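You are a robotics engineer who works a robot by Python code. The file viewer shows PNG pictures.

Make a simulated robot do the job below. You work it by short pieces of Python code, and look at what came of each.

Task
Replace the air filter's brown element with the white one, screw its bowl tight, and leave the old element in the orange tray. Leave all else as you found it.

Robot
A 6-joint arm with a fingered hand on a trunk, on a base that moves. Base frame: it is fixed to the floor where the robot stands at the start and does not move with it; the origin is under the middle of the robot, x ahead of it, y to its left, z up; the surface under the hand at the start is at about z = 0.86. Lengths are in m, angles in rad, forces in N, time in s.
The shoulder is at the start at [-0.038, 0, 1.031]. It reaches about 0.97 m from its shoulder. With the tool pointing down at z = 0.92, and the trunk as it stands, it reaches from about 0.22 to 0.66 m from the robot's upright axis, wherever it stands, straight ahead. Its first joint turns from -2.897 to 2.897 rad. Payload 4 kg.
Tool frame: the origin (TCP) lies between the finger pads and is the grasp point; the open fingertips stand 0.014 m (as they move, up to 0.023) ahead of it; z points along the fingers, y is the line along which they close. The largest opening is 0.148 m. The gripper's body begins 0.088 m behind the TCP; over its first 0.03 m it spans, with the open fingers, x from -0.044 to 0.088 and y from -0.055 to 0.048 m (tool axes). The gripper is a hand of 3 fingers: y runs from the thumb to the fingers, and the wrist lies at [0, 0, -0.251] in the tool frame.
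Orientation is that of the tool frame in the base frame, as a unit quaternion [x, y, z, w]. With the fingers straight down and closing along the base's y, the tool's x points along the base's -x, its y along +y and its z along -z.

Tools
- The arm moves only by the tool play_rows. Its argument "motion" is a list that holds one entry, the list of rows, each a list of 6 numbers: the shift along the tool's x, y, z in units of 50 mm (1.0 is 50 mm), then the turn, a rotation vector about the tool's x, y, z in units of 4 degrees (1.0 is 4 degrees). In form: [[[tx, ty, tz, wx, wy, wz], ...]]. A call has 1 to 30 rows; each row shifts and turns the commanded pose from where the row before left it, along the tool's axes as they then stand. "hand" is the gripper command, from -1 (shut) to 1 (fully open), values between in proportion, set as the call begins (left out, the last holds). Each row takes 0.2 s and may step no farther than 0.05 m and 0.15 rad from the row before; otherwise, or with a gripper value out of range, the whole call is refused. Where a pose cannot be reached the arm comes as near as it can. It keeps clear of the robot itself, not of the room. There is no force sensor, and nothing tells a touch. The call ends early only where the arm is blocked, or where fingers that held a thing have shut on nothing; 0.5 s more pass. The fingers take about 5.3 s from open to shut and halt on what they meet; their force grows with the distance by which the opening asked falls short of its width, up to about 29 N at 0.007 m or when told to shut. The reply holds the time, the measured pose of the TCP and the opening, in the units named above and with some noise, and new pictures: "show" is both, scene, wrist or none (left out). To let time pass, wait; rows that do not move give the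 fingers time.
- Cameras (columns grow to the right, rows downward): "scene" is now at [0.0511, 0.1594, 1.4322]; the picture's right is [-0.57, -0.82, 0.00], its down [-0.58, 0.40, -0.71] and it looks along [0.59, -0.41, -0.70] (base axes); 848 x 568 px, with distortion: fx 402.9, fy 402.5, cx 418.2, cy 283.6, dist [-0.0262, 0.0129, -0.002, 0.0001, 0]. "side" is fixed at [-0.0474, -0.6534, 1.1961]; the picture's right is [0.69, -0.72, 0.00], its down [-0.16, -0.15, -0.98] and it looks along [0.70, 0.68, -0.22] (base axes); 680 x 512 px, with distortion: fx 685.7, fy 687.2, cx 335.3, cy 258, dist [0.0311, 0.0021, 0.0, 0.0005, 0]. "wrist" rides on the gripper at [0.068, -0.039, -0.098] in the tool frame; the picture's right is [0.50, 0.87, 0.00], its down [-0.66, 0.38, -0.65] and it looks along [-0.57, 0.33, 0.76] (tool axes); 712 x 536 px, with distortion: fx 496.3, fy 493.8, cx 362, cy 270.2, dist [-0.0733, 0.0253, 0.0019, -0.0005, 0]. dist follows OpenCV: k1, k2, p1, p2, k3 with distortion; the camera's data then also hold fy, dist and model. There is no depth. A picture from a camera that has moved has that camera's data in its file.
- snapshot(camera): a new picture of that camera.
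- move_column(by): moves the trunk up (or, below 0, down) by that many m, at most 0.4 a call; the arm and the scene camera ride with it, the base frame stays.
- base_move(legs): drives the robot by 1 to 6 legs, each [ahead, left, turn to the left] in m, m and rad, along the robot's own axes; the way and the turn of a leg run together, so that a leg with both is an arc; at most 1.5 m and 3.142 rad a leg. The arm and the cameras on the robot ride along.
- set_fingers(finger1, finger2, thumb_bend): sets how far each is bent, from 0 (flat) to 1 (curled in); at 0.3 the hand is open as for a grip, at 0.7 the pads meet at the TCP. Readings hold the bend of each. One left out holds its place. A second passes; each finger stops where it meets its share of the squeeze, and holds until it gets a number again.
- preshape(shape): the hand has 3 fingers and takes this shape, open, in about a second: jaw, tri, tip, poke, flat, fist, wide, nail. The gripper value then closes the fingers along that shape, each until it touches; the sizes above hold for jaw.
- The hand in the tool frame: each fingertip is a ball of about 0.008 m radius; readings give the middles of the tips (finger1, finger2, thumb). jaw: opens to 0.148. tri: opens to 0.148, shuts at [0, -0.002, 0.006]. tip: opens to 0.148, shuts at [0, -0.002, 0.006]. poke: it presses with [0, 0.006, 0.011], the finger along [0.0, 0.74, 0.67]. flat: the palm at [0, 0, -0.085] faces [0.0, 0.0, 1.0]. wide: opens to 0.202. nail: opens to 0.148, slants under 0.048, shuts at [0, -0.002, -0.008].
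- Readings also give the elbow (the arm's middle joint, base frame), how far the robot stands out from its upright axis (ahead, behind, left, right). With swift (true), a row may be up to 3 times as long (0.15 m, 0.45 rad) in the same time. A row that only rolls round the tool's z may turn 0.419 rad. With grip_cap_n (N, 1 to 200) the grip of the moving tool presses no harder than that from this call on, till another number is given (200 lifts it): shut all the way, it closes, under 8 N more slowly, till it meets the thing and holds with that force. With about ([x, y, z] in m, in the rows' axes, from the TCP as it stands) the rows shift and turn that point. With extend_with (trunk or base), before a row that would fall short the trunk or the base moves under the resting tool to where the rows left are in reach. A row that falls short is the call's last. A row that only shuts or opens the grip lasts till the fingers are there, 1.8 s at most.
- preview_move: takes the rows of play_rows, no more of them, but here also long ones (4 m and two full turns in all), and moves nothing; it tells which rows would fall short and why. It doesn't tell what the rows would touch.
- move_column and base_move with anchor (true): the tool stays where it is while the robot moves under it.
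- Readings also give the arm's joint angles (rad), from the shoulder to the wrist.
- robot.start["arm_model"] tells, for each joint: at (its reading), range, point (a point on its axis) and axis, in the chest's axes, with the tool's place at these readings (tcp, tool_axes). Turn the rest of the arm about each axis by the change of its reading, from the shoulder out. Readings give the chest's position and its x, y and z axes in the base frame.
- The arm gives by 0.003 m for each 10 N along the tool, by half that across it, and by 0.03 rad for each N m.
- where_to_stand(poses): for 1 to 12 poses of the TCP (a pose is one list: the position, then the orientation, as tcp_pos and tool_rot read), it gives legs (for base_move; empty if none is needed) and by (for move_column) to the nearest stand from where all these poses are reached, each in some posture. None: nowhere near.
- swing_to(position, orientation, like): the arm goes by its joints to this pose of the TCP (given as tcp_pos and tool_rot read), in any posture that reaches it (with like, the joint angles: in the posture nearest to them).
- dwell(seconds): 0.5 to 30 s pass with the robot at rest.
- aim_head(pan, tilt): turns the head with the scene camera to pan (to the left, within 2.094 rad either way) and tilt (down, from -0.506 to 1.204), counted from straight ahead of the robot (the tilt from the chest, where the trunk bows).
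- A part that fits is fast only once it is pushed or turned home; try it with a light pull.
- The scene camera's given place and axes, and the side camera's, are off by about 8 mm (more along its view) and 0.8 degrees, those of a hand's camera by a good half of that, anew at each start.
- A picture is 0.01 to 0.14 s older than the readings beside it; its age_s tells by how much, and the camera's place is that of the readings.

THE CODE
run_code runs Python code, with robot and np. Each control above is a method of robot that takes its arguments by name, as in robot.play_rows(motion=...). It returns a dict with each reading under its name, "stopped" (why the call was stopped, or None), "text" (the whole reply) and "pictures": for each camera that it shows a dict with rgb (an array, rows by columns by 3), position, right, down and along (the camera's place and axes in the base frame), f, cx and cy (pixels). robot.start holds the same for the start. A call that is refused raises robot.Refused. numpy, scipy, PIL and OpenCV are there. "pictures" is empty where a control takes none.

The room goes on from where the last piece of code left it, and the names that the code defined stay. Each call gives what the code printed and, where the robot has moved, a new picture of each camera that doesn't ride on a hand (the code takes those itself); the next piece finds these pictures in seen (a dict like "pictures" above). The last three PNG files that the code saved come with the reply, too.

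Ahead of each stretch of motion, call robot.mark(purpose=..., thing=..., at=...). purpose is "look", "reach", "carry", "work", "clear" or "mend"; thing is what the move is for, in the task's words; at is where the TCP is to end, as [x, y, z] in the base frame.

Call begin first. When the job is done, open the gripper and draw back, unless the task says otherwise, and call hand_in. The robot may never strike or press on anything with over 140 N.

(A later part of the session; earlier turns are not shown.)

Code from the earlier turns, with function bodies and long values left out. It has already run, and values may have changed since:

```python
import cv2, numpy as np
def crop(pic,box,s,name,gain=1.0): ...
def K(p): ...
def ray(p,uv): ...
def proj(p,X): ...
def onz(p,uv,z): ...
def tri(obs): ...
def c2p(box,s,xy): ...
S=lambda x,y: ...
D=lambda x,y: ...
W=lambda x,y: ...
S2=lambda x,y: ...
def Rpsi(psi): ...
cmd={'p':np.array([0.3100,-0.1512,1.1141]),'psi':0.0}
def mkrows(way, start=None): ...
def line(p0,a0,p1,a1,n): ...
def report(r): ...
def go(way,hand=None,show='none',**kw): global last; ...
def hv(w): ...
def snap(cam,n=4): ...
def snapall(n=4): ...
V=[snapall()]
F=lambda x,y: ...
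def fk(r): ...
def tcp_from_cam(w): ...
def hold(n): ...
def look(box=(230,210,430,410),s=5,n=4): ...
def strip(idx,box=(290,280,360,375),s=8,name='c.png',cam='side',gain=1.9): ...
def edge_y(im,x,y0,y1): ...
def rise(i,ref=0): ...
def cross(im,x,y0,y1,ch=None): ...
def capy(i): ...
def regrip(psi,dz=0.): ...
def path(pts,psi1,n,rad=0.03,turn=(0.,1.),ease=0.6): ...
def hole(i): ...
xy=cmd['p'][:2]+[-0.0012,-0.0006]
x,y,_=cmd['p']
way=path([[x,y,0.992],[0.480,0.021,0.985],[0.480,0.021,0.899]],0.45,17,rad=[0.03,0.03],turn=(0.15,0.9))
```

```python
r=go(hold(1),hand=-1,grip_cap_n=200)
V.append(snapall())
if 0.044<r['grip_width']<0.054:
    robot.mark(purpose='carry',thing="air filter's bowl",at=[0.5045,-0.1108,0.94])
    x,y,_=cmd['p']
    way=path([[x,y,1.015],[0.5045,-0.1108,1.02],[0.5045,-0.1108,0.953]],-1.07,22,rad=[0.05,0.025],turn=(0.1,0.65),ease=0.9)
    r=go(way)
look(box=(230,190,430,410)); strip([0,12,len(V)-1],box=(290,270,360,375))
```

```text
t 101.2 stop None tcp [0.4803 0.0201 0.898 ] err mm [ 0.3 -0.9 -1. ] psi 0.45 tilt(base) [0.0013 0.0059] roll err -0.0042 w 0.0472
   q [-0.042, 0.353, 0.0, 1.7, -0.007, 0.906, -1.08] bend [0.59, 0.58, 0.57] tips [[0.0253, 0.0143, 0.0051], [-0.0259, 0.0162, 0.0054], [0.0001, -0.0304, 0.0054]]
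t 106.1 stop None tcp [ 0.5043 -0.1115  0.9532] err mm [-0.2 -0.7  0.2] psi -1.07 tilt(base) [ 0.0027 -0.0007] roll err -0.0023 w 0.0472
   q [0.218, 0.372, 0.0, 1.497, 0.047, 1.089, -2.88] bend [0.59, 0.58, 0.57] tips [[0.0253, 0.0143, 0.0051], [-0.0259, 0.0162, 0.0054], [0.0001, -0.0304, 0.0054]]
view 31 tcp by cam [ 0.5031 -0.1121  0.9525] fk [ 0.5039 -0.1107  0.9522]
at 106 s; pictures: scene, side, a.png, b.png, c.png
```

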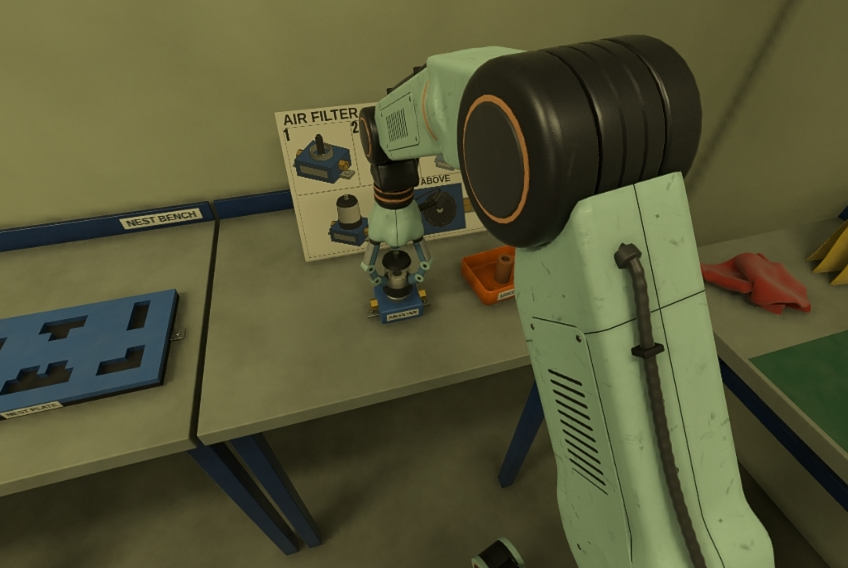

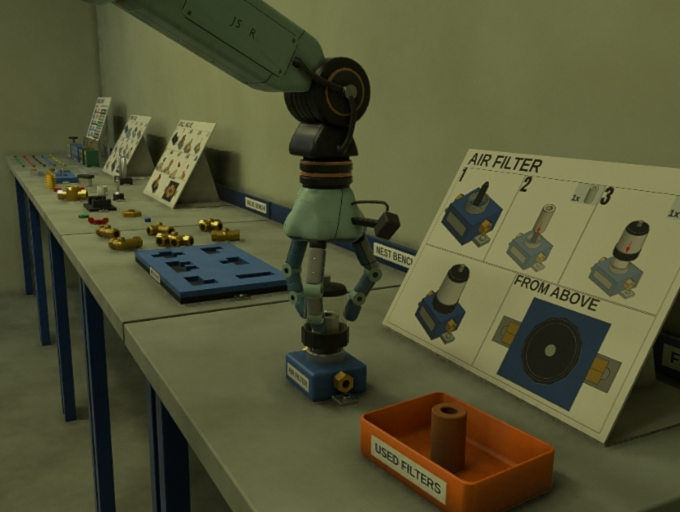

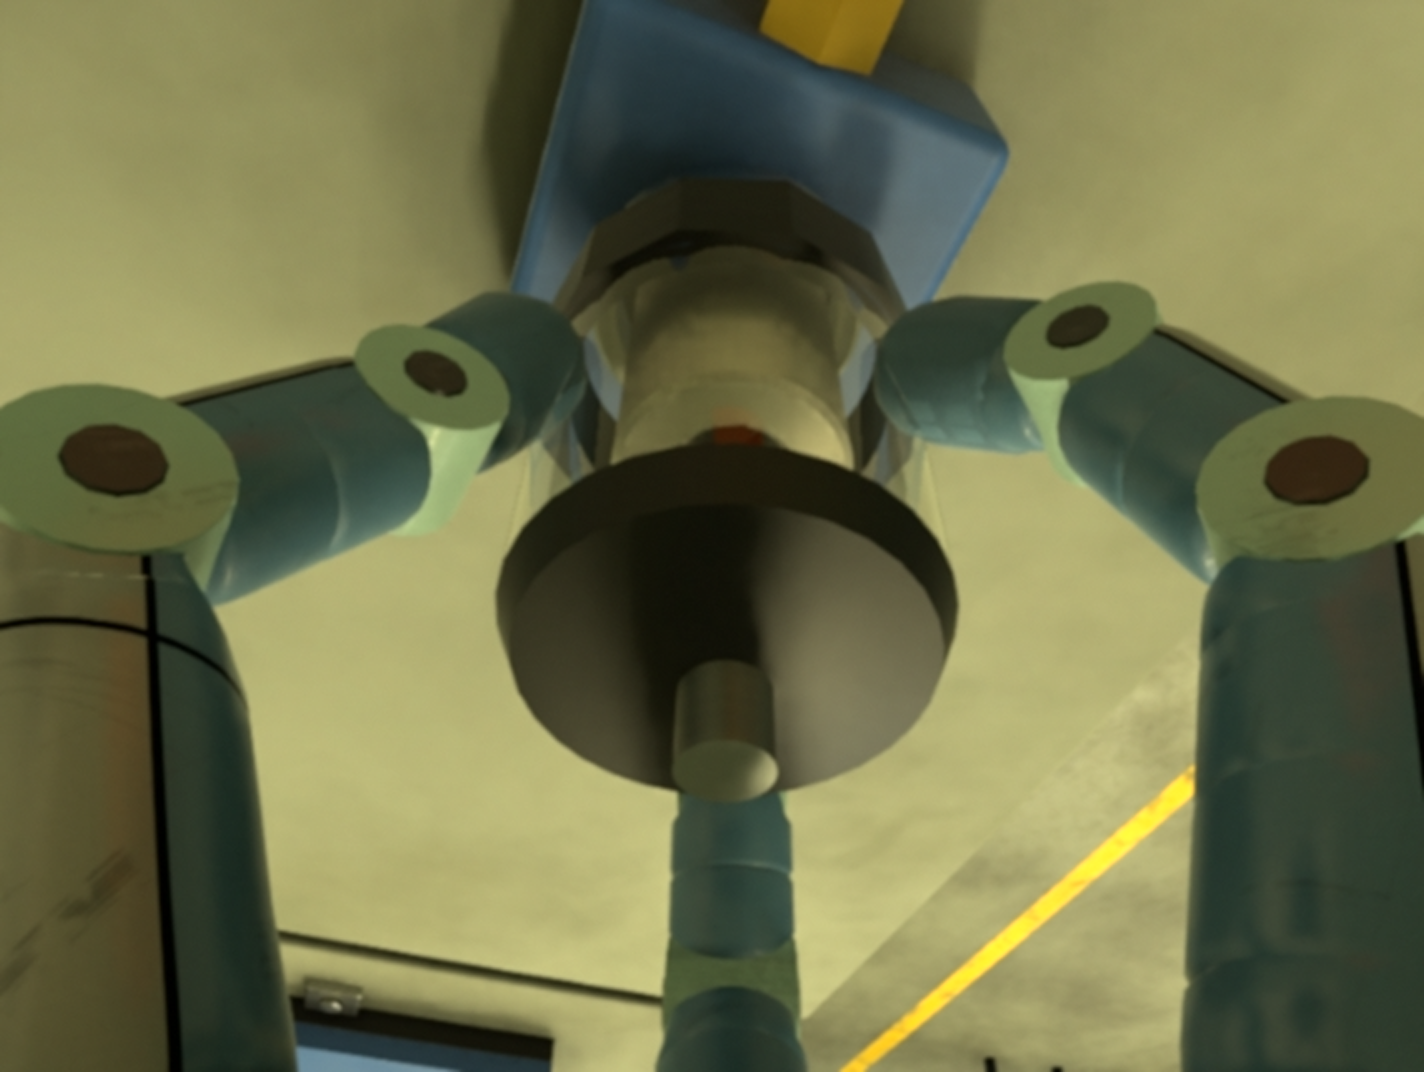

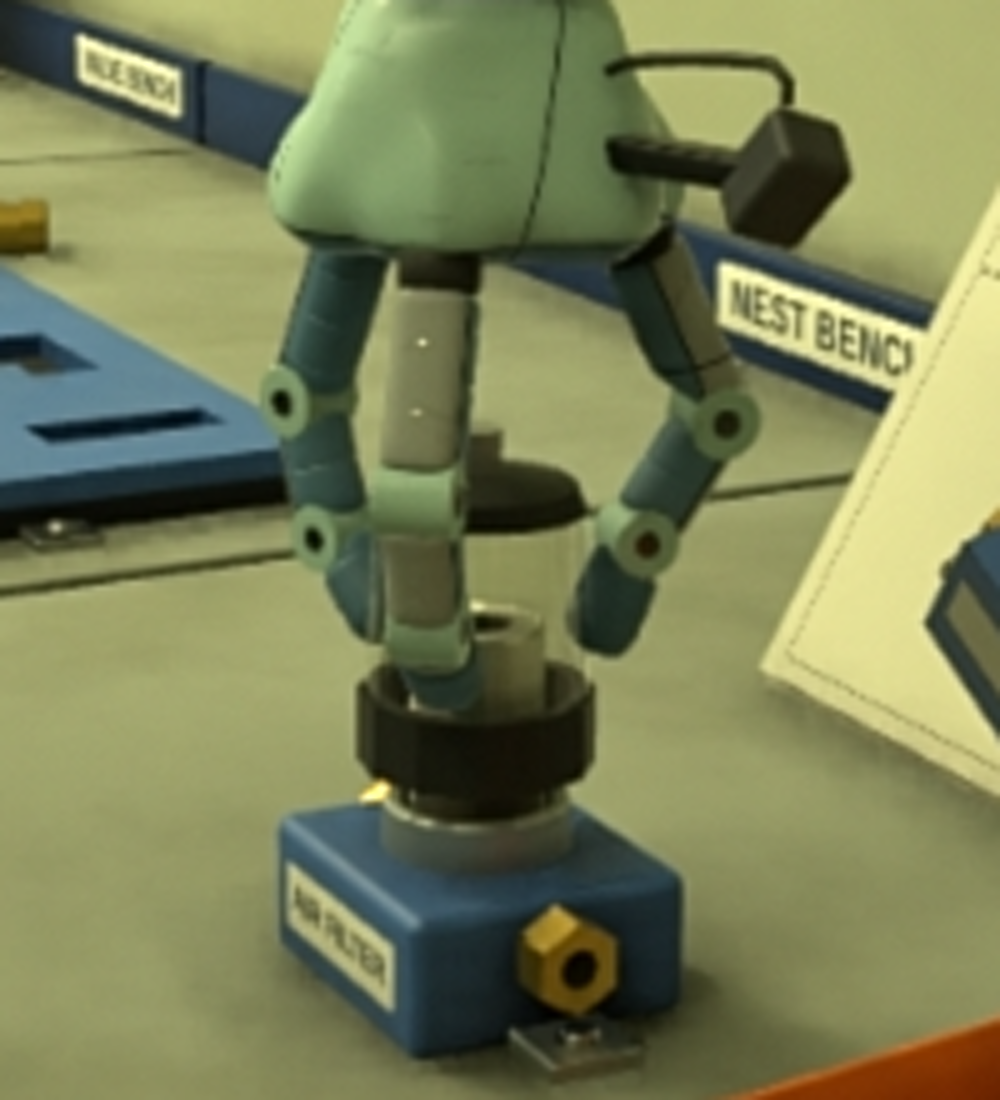

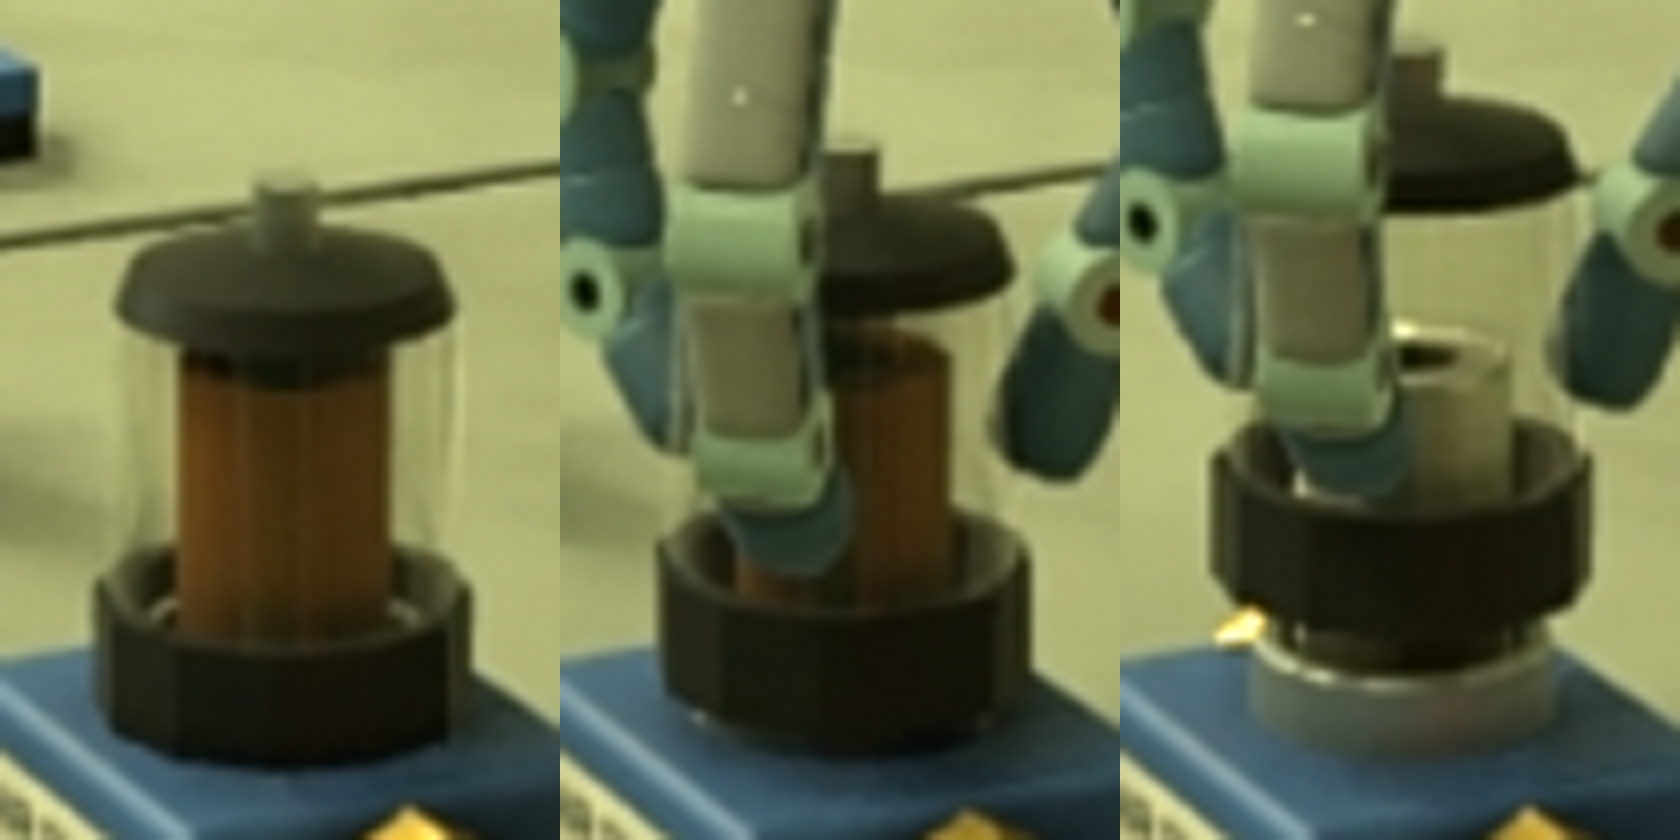

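```python
xy=cmd['p'][:2]+[0.0005,0.0]
r=go([(np.array([*xy,z]),-1.07) for z in (0.950,0.9465,0.9435,0.941,0.9385,0.936)])
look(); strip([0,12,len(V)-1],box=(290,270,360,375)); print(capy(len(V)-1))
```

```text
t 107.6 stop None tcp [ 0.5047 -0.1106  0.9385] err mm [-0.3  0.2  2.5] psi -1.07 tilt(base) [-0.0007 -0.0027] roll err -0.0005 w 0.0472
   q [0.216, 0.389, 0.0, 1.515, 0.047, 1.052, -2.876] bend [0.59, 0.59, 0.57] tips [[0.0258, 0.015, 0.0053], [-0.0248, 0.015, 0.0048], [0.0001, -0.0304, 0.0054]]
view 32 tcp by cam [ 0.5045 -0.1105  0.9379] fk [ 0.5046 -0.1106  0.9372]
[np.float64(-10.3), np.float64(-7.19), np.float64(5.82), np.float64(5.85)]
at 108 s; pictures: scene, side, a.png, b.png, c.png
```

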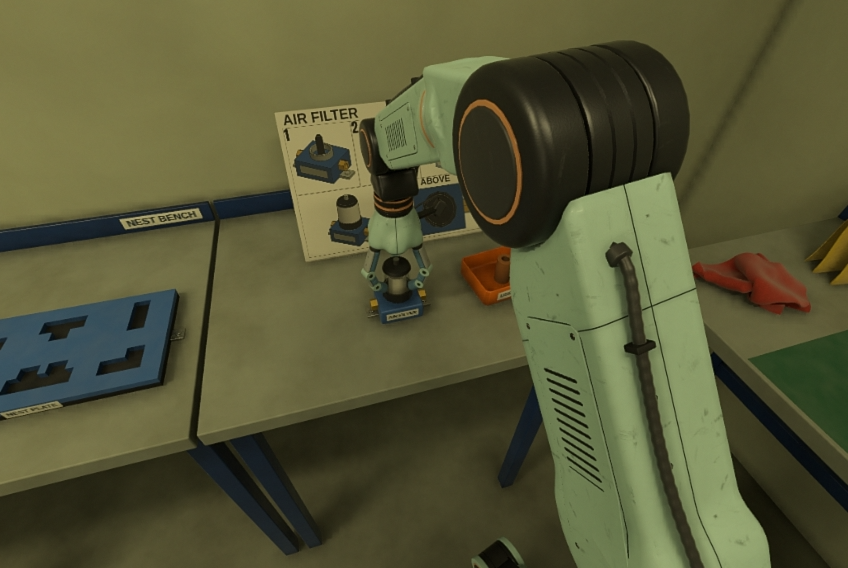

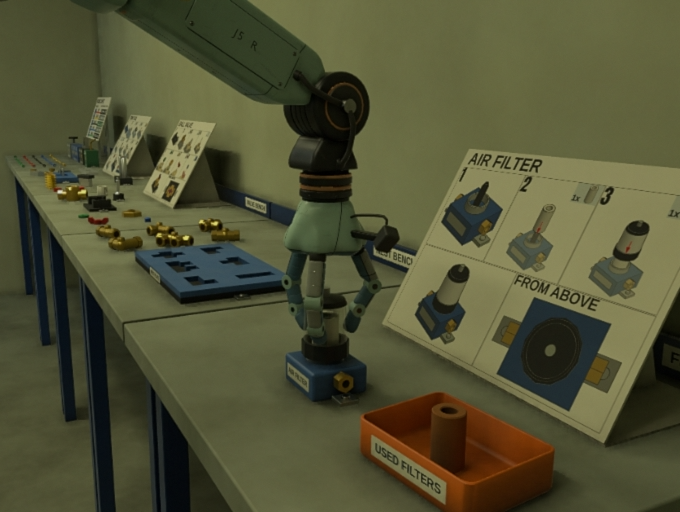

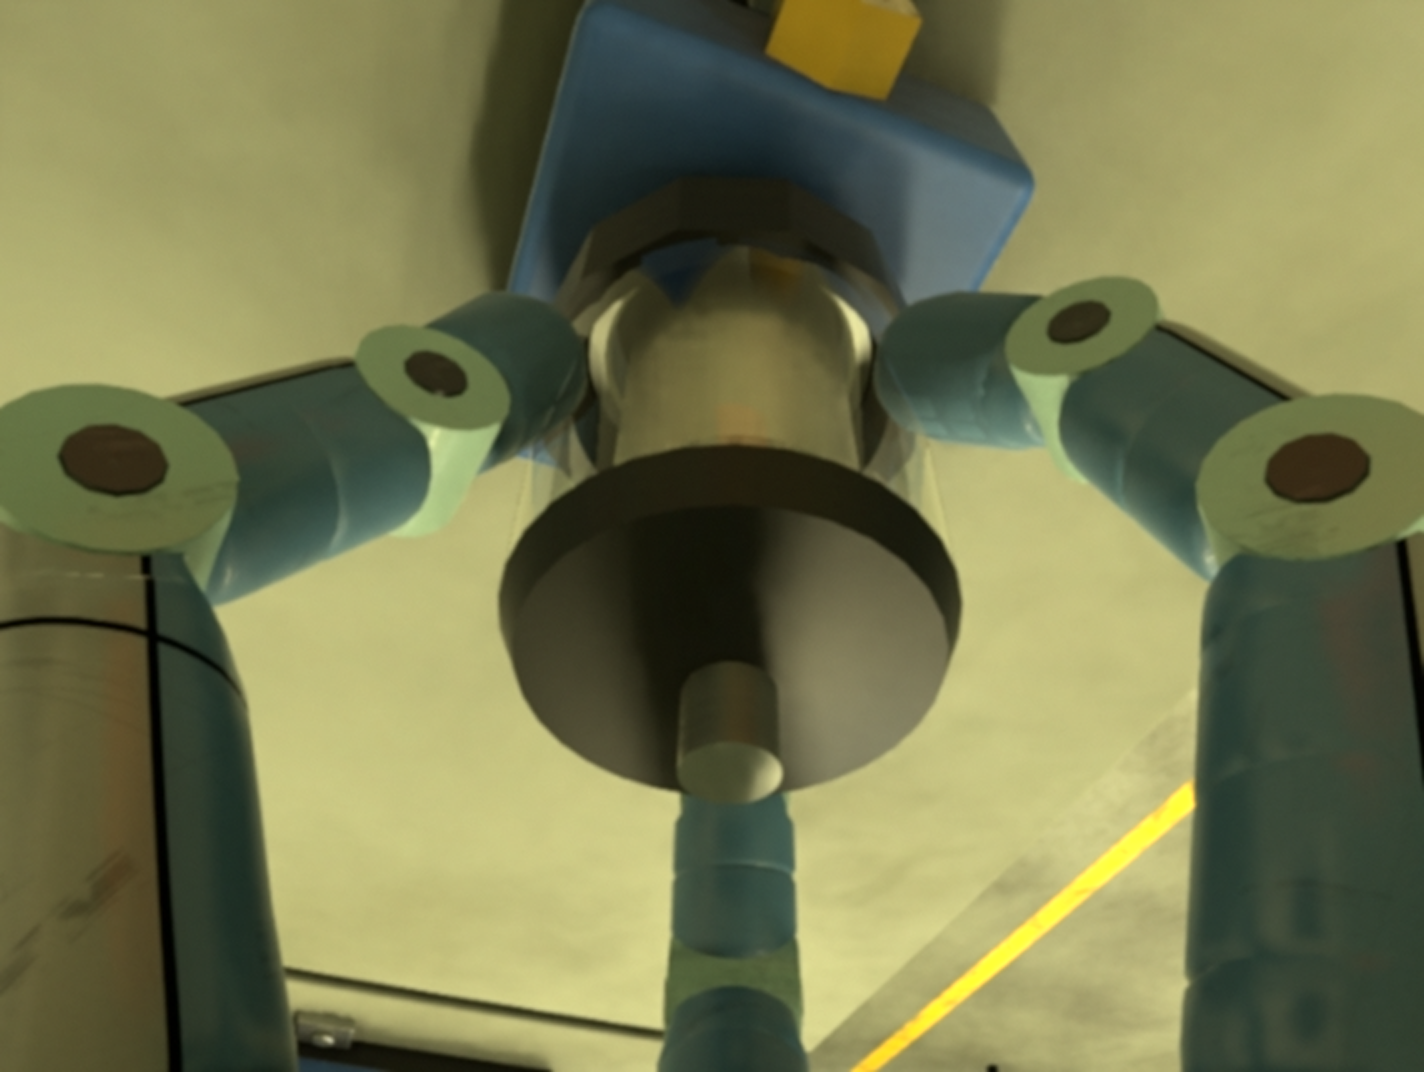

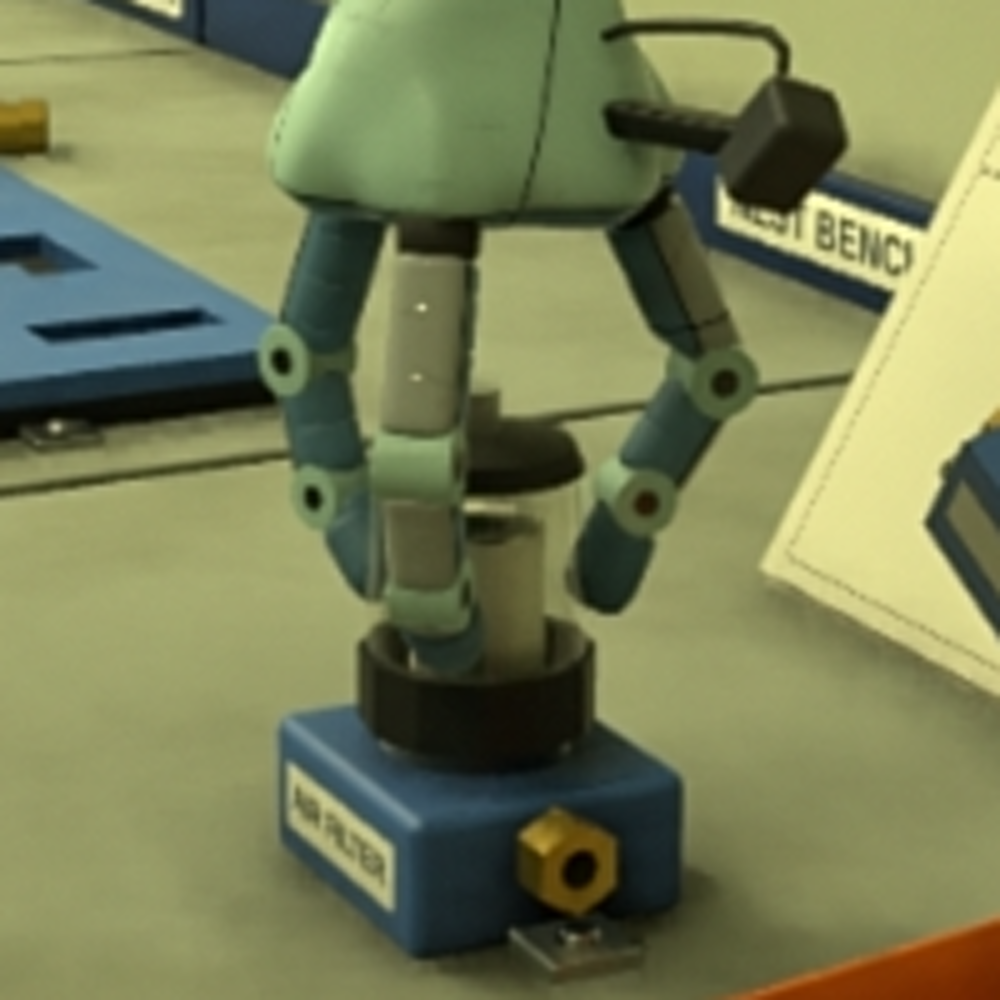

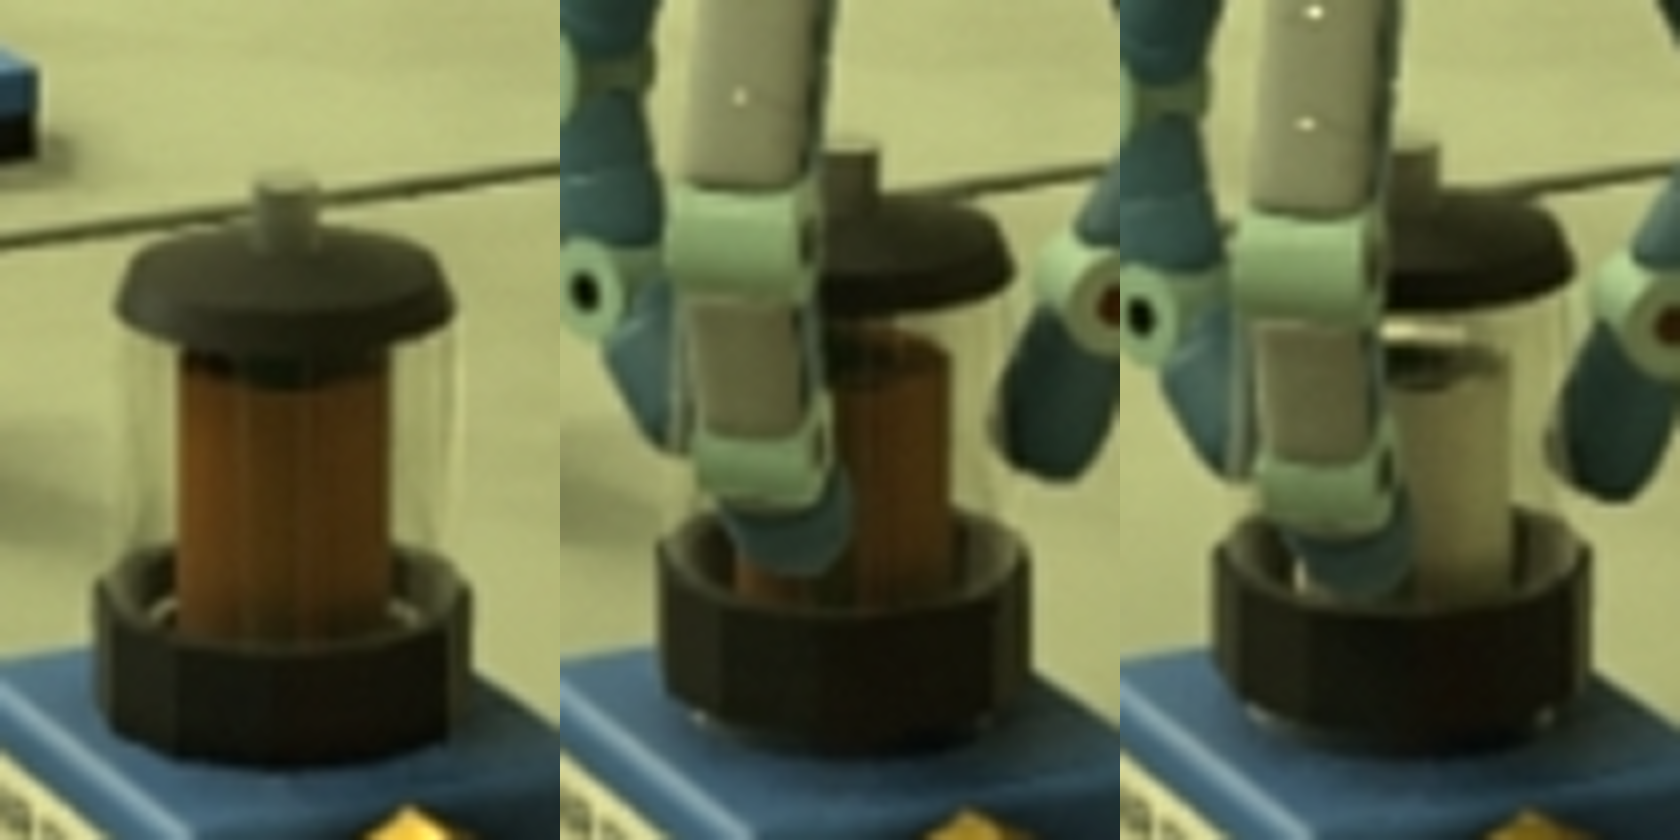

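```python
robot.mark(purpose='work',thing="air filter's bowl",at=[0.5047,-0.1108,0.936])
r=go(line(cmd['p'],cmd['psi'],cmd['p']+[-0.0003,0,-0.001],2.0,21))
V.append(snapall()); c=capy(len(V)-1); print(c)
if np.mean(c[2:])<5.5:
    r=go(line(cmd['p'],cmd['psi'],cmd['p']+[0,0,-0.0003],4.65,18))
look(); strip([32,len(V)-2,len(V)-1],box=(290,270,360,375)); print(capy(len(V)-1))
```

```text
t 112.2 stop None tcp [ 0.5061 -0.1097  0.9368] err mm [1.4 1.1 1.8] psi 2.0 tilt(base) [-0.0011  0.0017] roll err 0.0011 w 0.0469
   q [0.215, 0.394, 0.0, 1.508, 0.044, 1.059, 0.197] bend [0.59, 0.59, 0.57] tips [[0.0253, 0.016, 0.0057], [-0.0263, 0.0151, 0.0042], [0.0001, -0.0304, 0.0054]]
[np.float64(4.98), np.float64(4.85), np.float64(4.98), np.float64(4.88)]
t 116.1 stop None tcp [ 0.5063 -0.1104  0.9368] err mm [1.6 0.4 2.1] psi 4.65 tilt(base) [-0.0013 -0.0043] roll err -0.0013 w 0.0473
   q [0.215, 0.391, 0.0, 1.518, 0.047, 1.049, 2.843] bend [0.59, 0.59, 0.57] tips [[0.0253, 0.016, 0.0057], [-0.0263, 0.0151, 0.0042], [0.0001, -0.0304, 0.0054]]
view 34 tcp by cam [ 0.5038 -0.1105  0.9358] fk [ 0.5041 -0.1103  0.9351]
[np.float64(3.68), np.float64(4.08), np.float64(-75.09), np.float64(46.29)]
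at 116 s; pictures: scene, side, a.png, b.png, c.png
```

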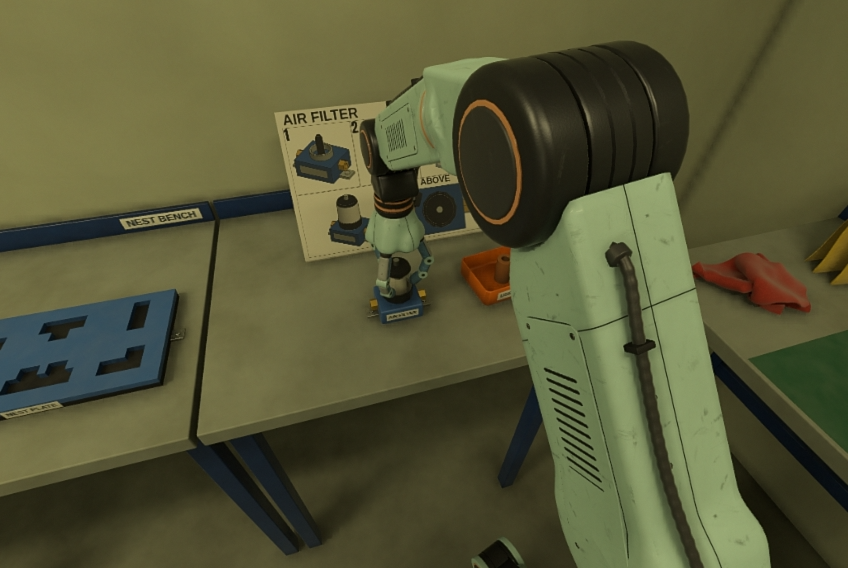

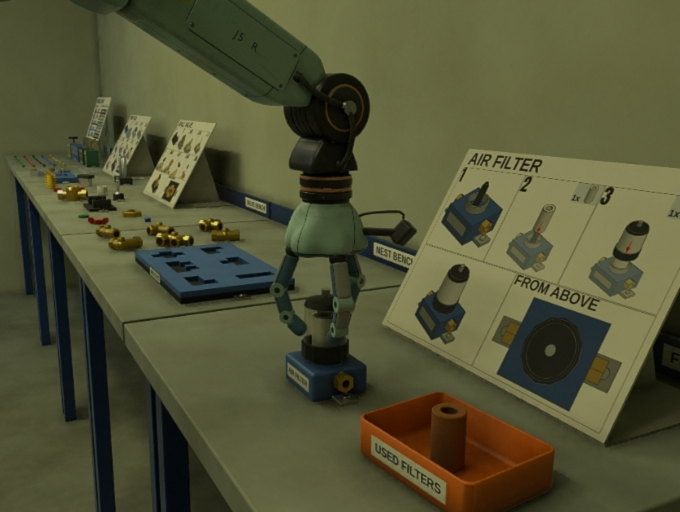

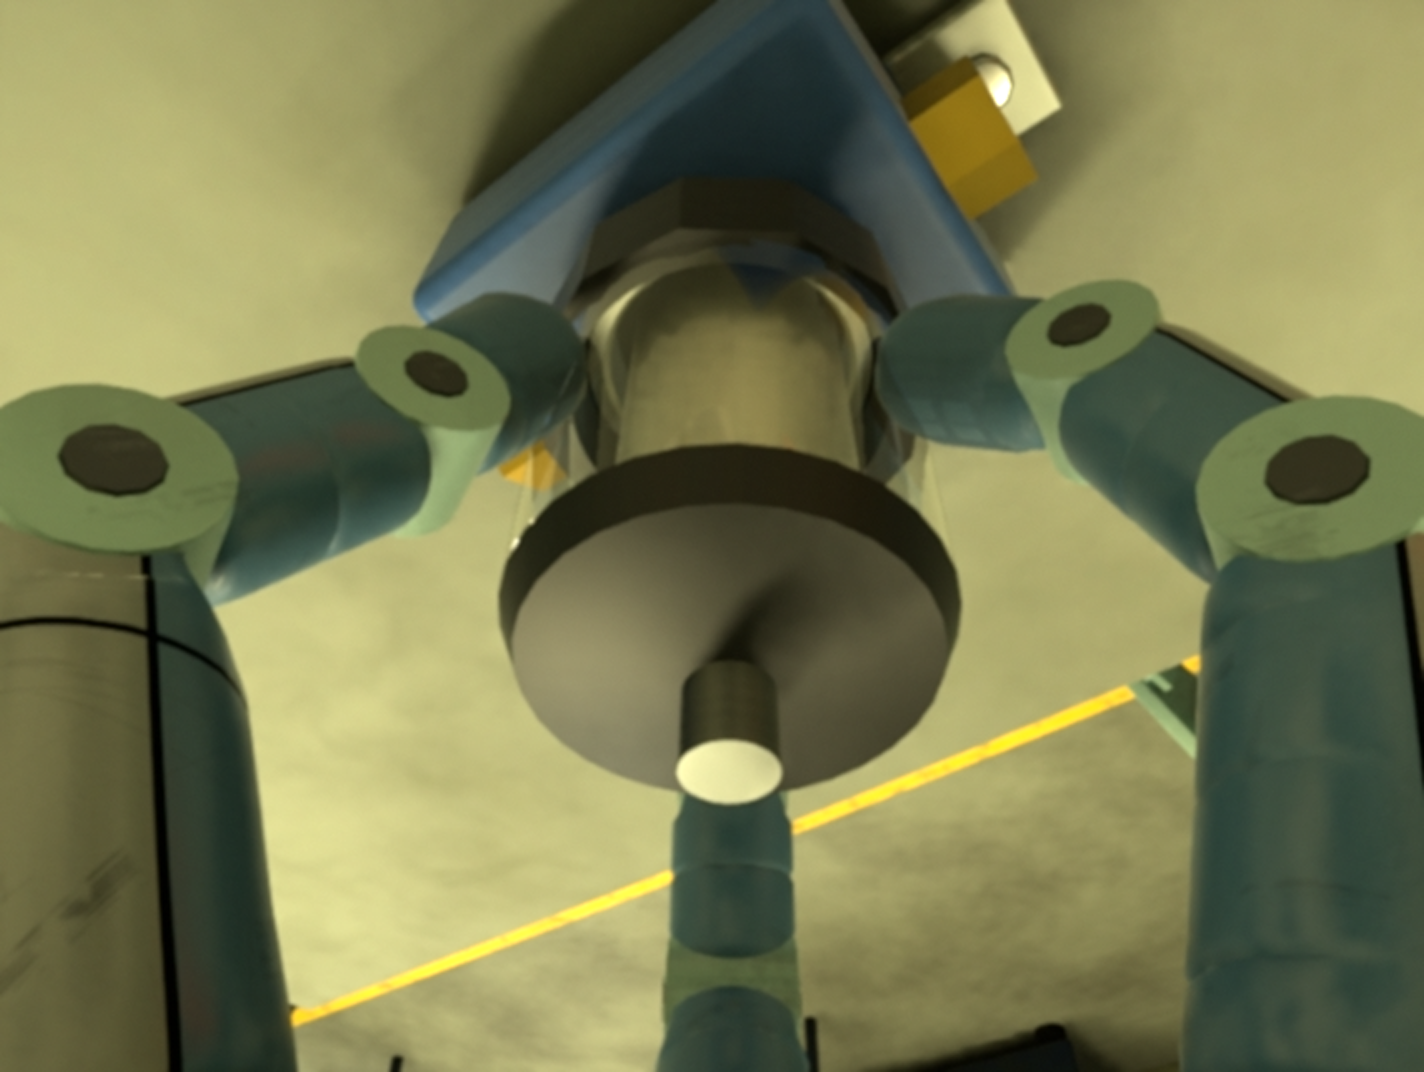

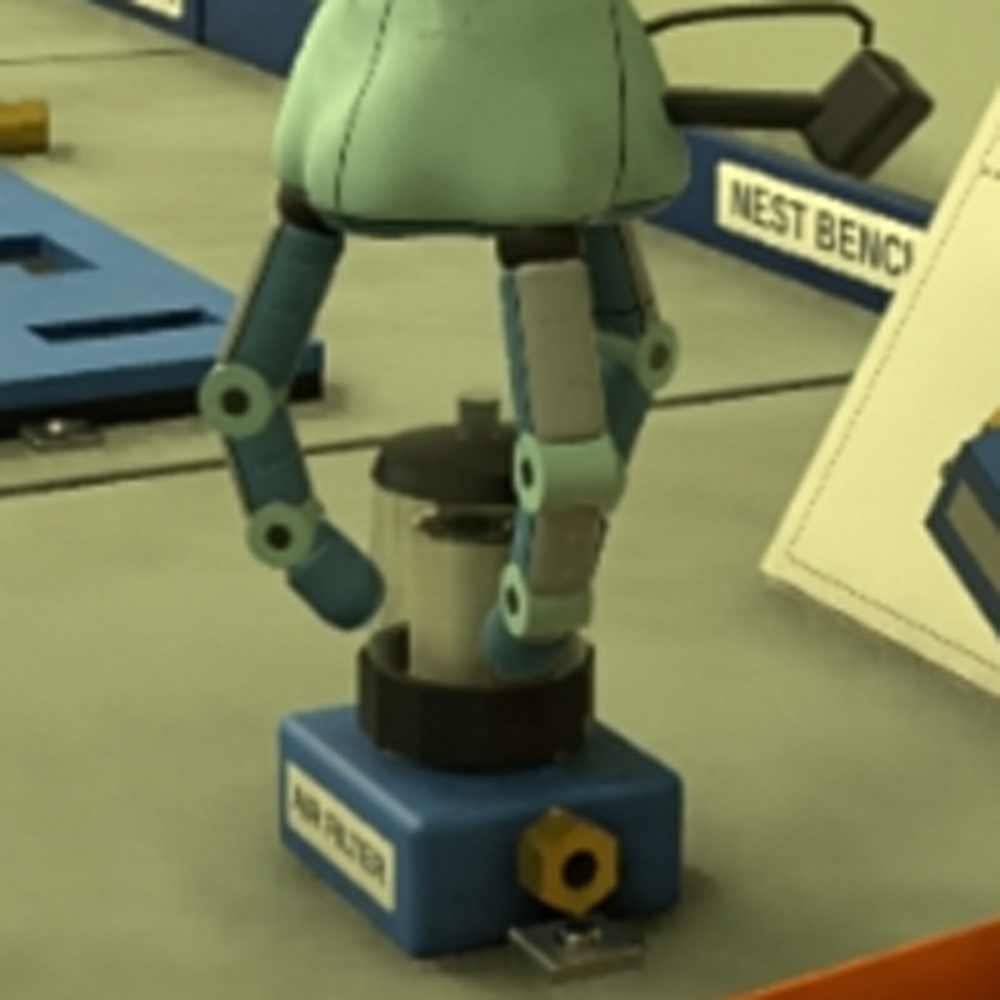

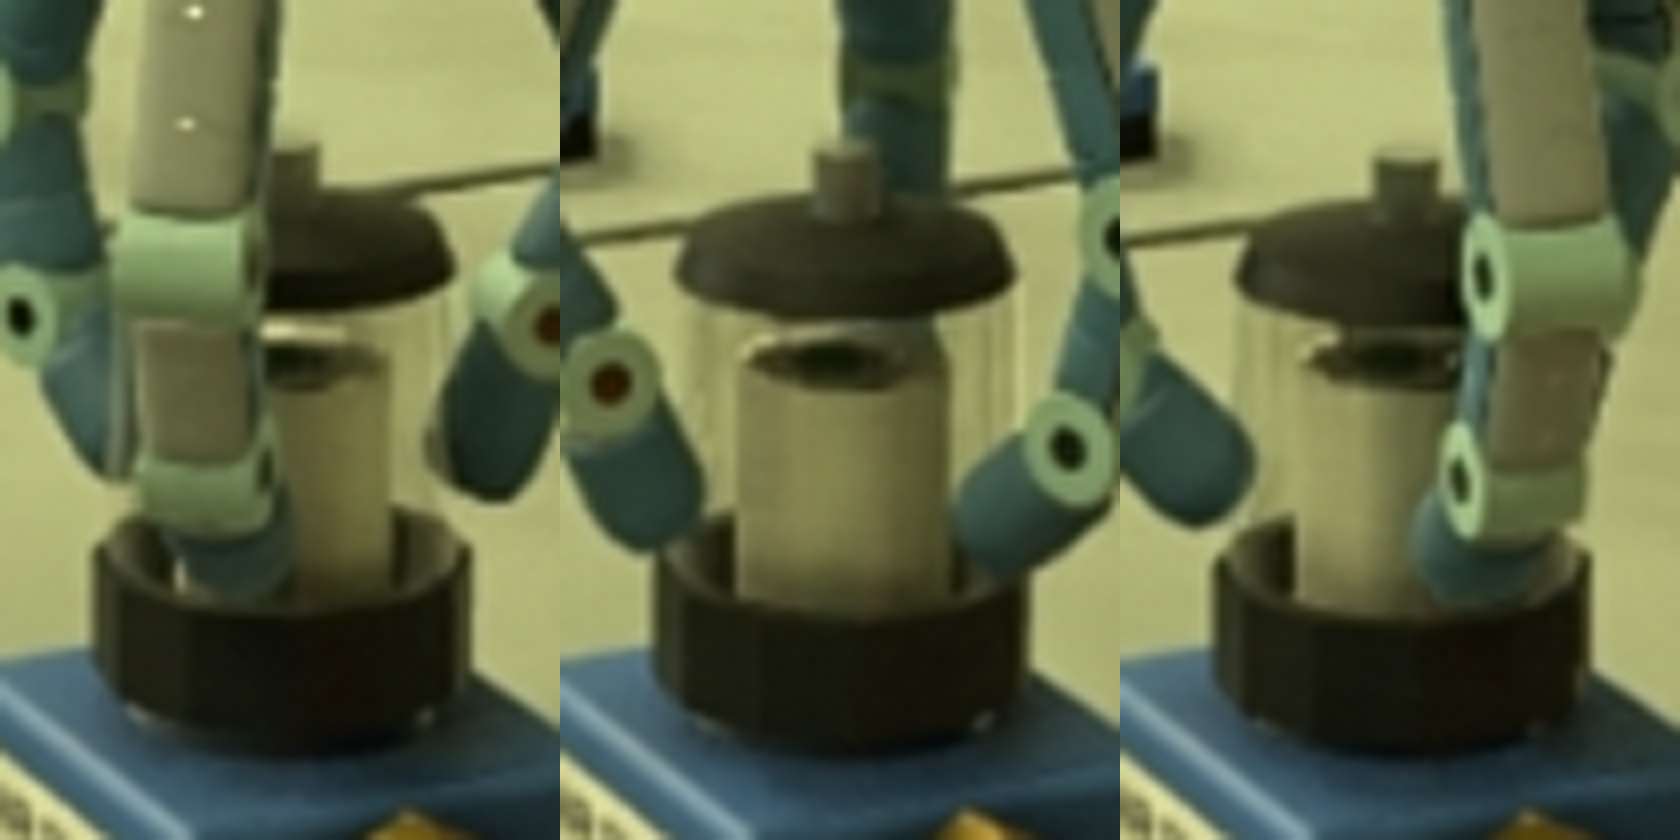

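```python
def regrip(psi):
    p=cmd['p'].copy()
    robot.mark(purpose='reach',thing="air filter's bowl",at=list(map(float,p)))
    go(hold(1)+line(p,cmd['psi'],p,psi,int(np.ceil(abs(psi-cmd['psi'])/0.412))),hand=hv(0.066))
    return go(hold(1),hand=-1)
def stroke():
    robot.mark(purpose='work',thing="air filter's bowl",at=list(map(float,cmd['p']+[0,0,-0.0018])))
    r=go(line(cmd['p'],cmd['psi'],cmd['p']+[0,0,-0.001],2.0,21))
    V.append(snapall()); print(capy(len(V)-1))
    if not r['stopped']: r=go(line(cmd['p'],cmd['psi'],cmd['p']+[0,0,-0.0008],4.65,18))
    look(); strip([0,len(V)-2,len(V)-1],box=(290,270,360,375)); print(capy(len(V)-1))
regrip(-1.07); stroke()
```

```text
t 120.3 stop None tcp [ 0.5055 -0.1114  0.9368] err mm [ 0.8 -0.6  2.1] psi -1.07 tilt(base) [-0.001   0.0017] roll err -0.0005 w 0.0655
   q [0.215, 0.394, 0.0, 1.511, 0.044, 1.056, -2.876] bend [0.52, 0.52, 0.53] tips [[0.0347, 0.0199, 0.0055], [-0.0348, 0.0211, 0.0058], [-0.0004, -0.0418, 0.006]]
t 121.9 stop None tcp [ 0.5048 -0.1108  0.9355] err mm [0.1 0.  0.8] psi -1.07 tilt(base) [-0.001   0.0017] roll err -0.0005 w 0.0458
   q [0.216, 0.394, 0.0, 1.513, 0.044, 1.052, -2.876] bend [0.59, 0.58, 0.58] tips [[0.0261, 0.0145, 0.0052], [-0.0268, 0.0163, 0.0053], [-0.0002, -0.029, 0.0054]]
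t 126.5 stop None tcp [ 0.5051 -0.1089  0.9345] err mm [0.4 1.9 0.8] psi 2.0 tilt(base) [-0.0022  0.0034] roll err 0.0011 w 0.046
   q [0.213, 0.396, 0.0, 1.513, 0.042, 1.054, 0.201] bend [0.59, 0.58, 0.58] tips [[0.0261, 0.0145, 0.0052], [-0.0259, 0.0155, 0.0055], [-0.0002, -0.029, 0.0054]]
[np.float64(3.14), np.float64(3.18), np.float64(3.24), np.float64(3.37)]
t 130.4 stop None tcp [ 0.5057 -0.11    0.9329] err mm [ 1.   0.8 -0. ] psi 4.65 tilt(base) [ 0.0029 -0.0027] roll err 0.003 w 0.0457
   q [0.216, 0.394, 0.0, 1.518, 0.047, 1.045, 2.845] bend [0.59, 0.58, 0.58] tips [[0.0261, 0.0145, 0.0052], [-0.0259, 0.0155, 0.0055], [-0.0002, -0.029, 0.0054]]
view 36 tcp by cam [ 0.5048 -0.1103  0.9325] fk [ 0.5054 -0.1111  0.933 ]
[np.float64(2.12), np.float64(2.22), np.float64(34497604195.37), np.float64(-6.14)]
at 130 s; pictures: scene, side, a.png, b.png, c.png
```

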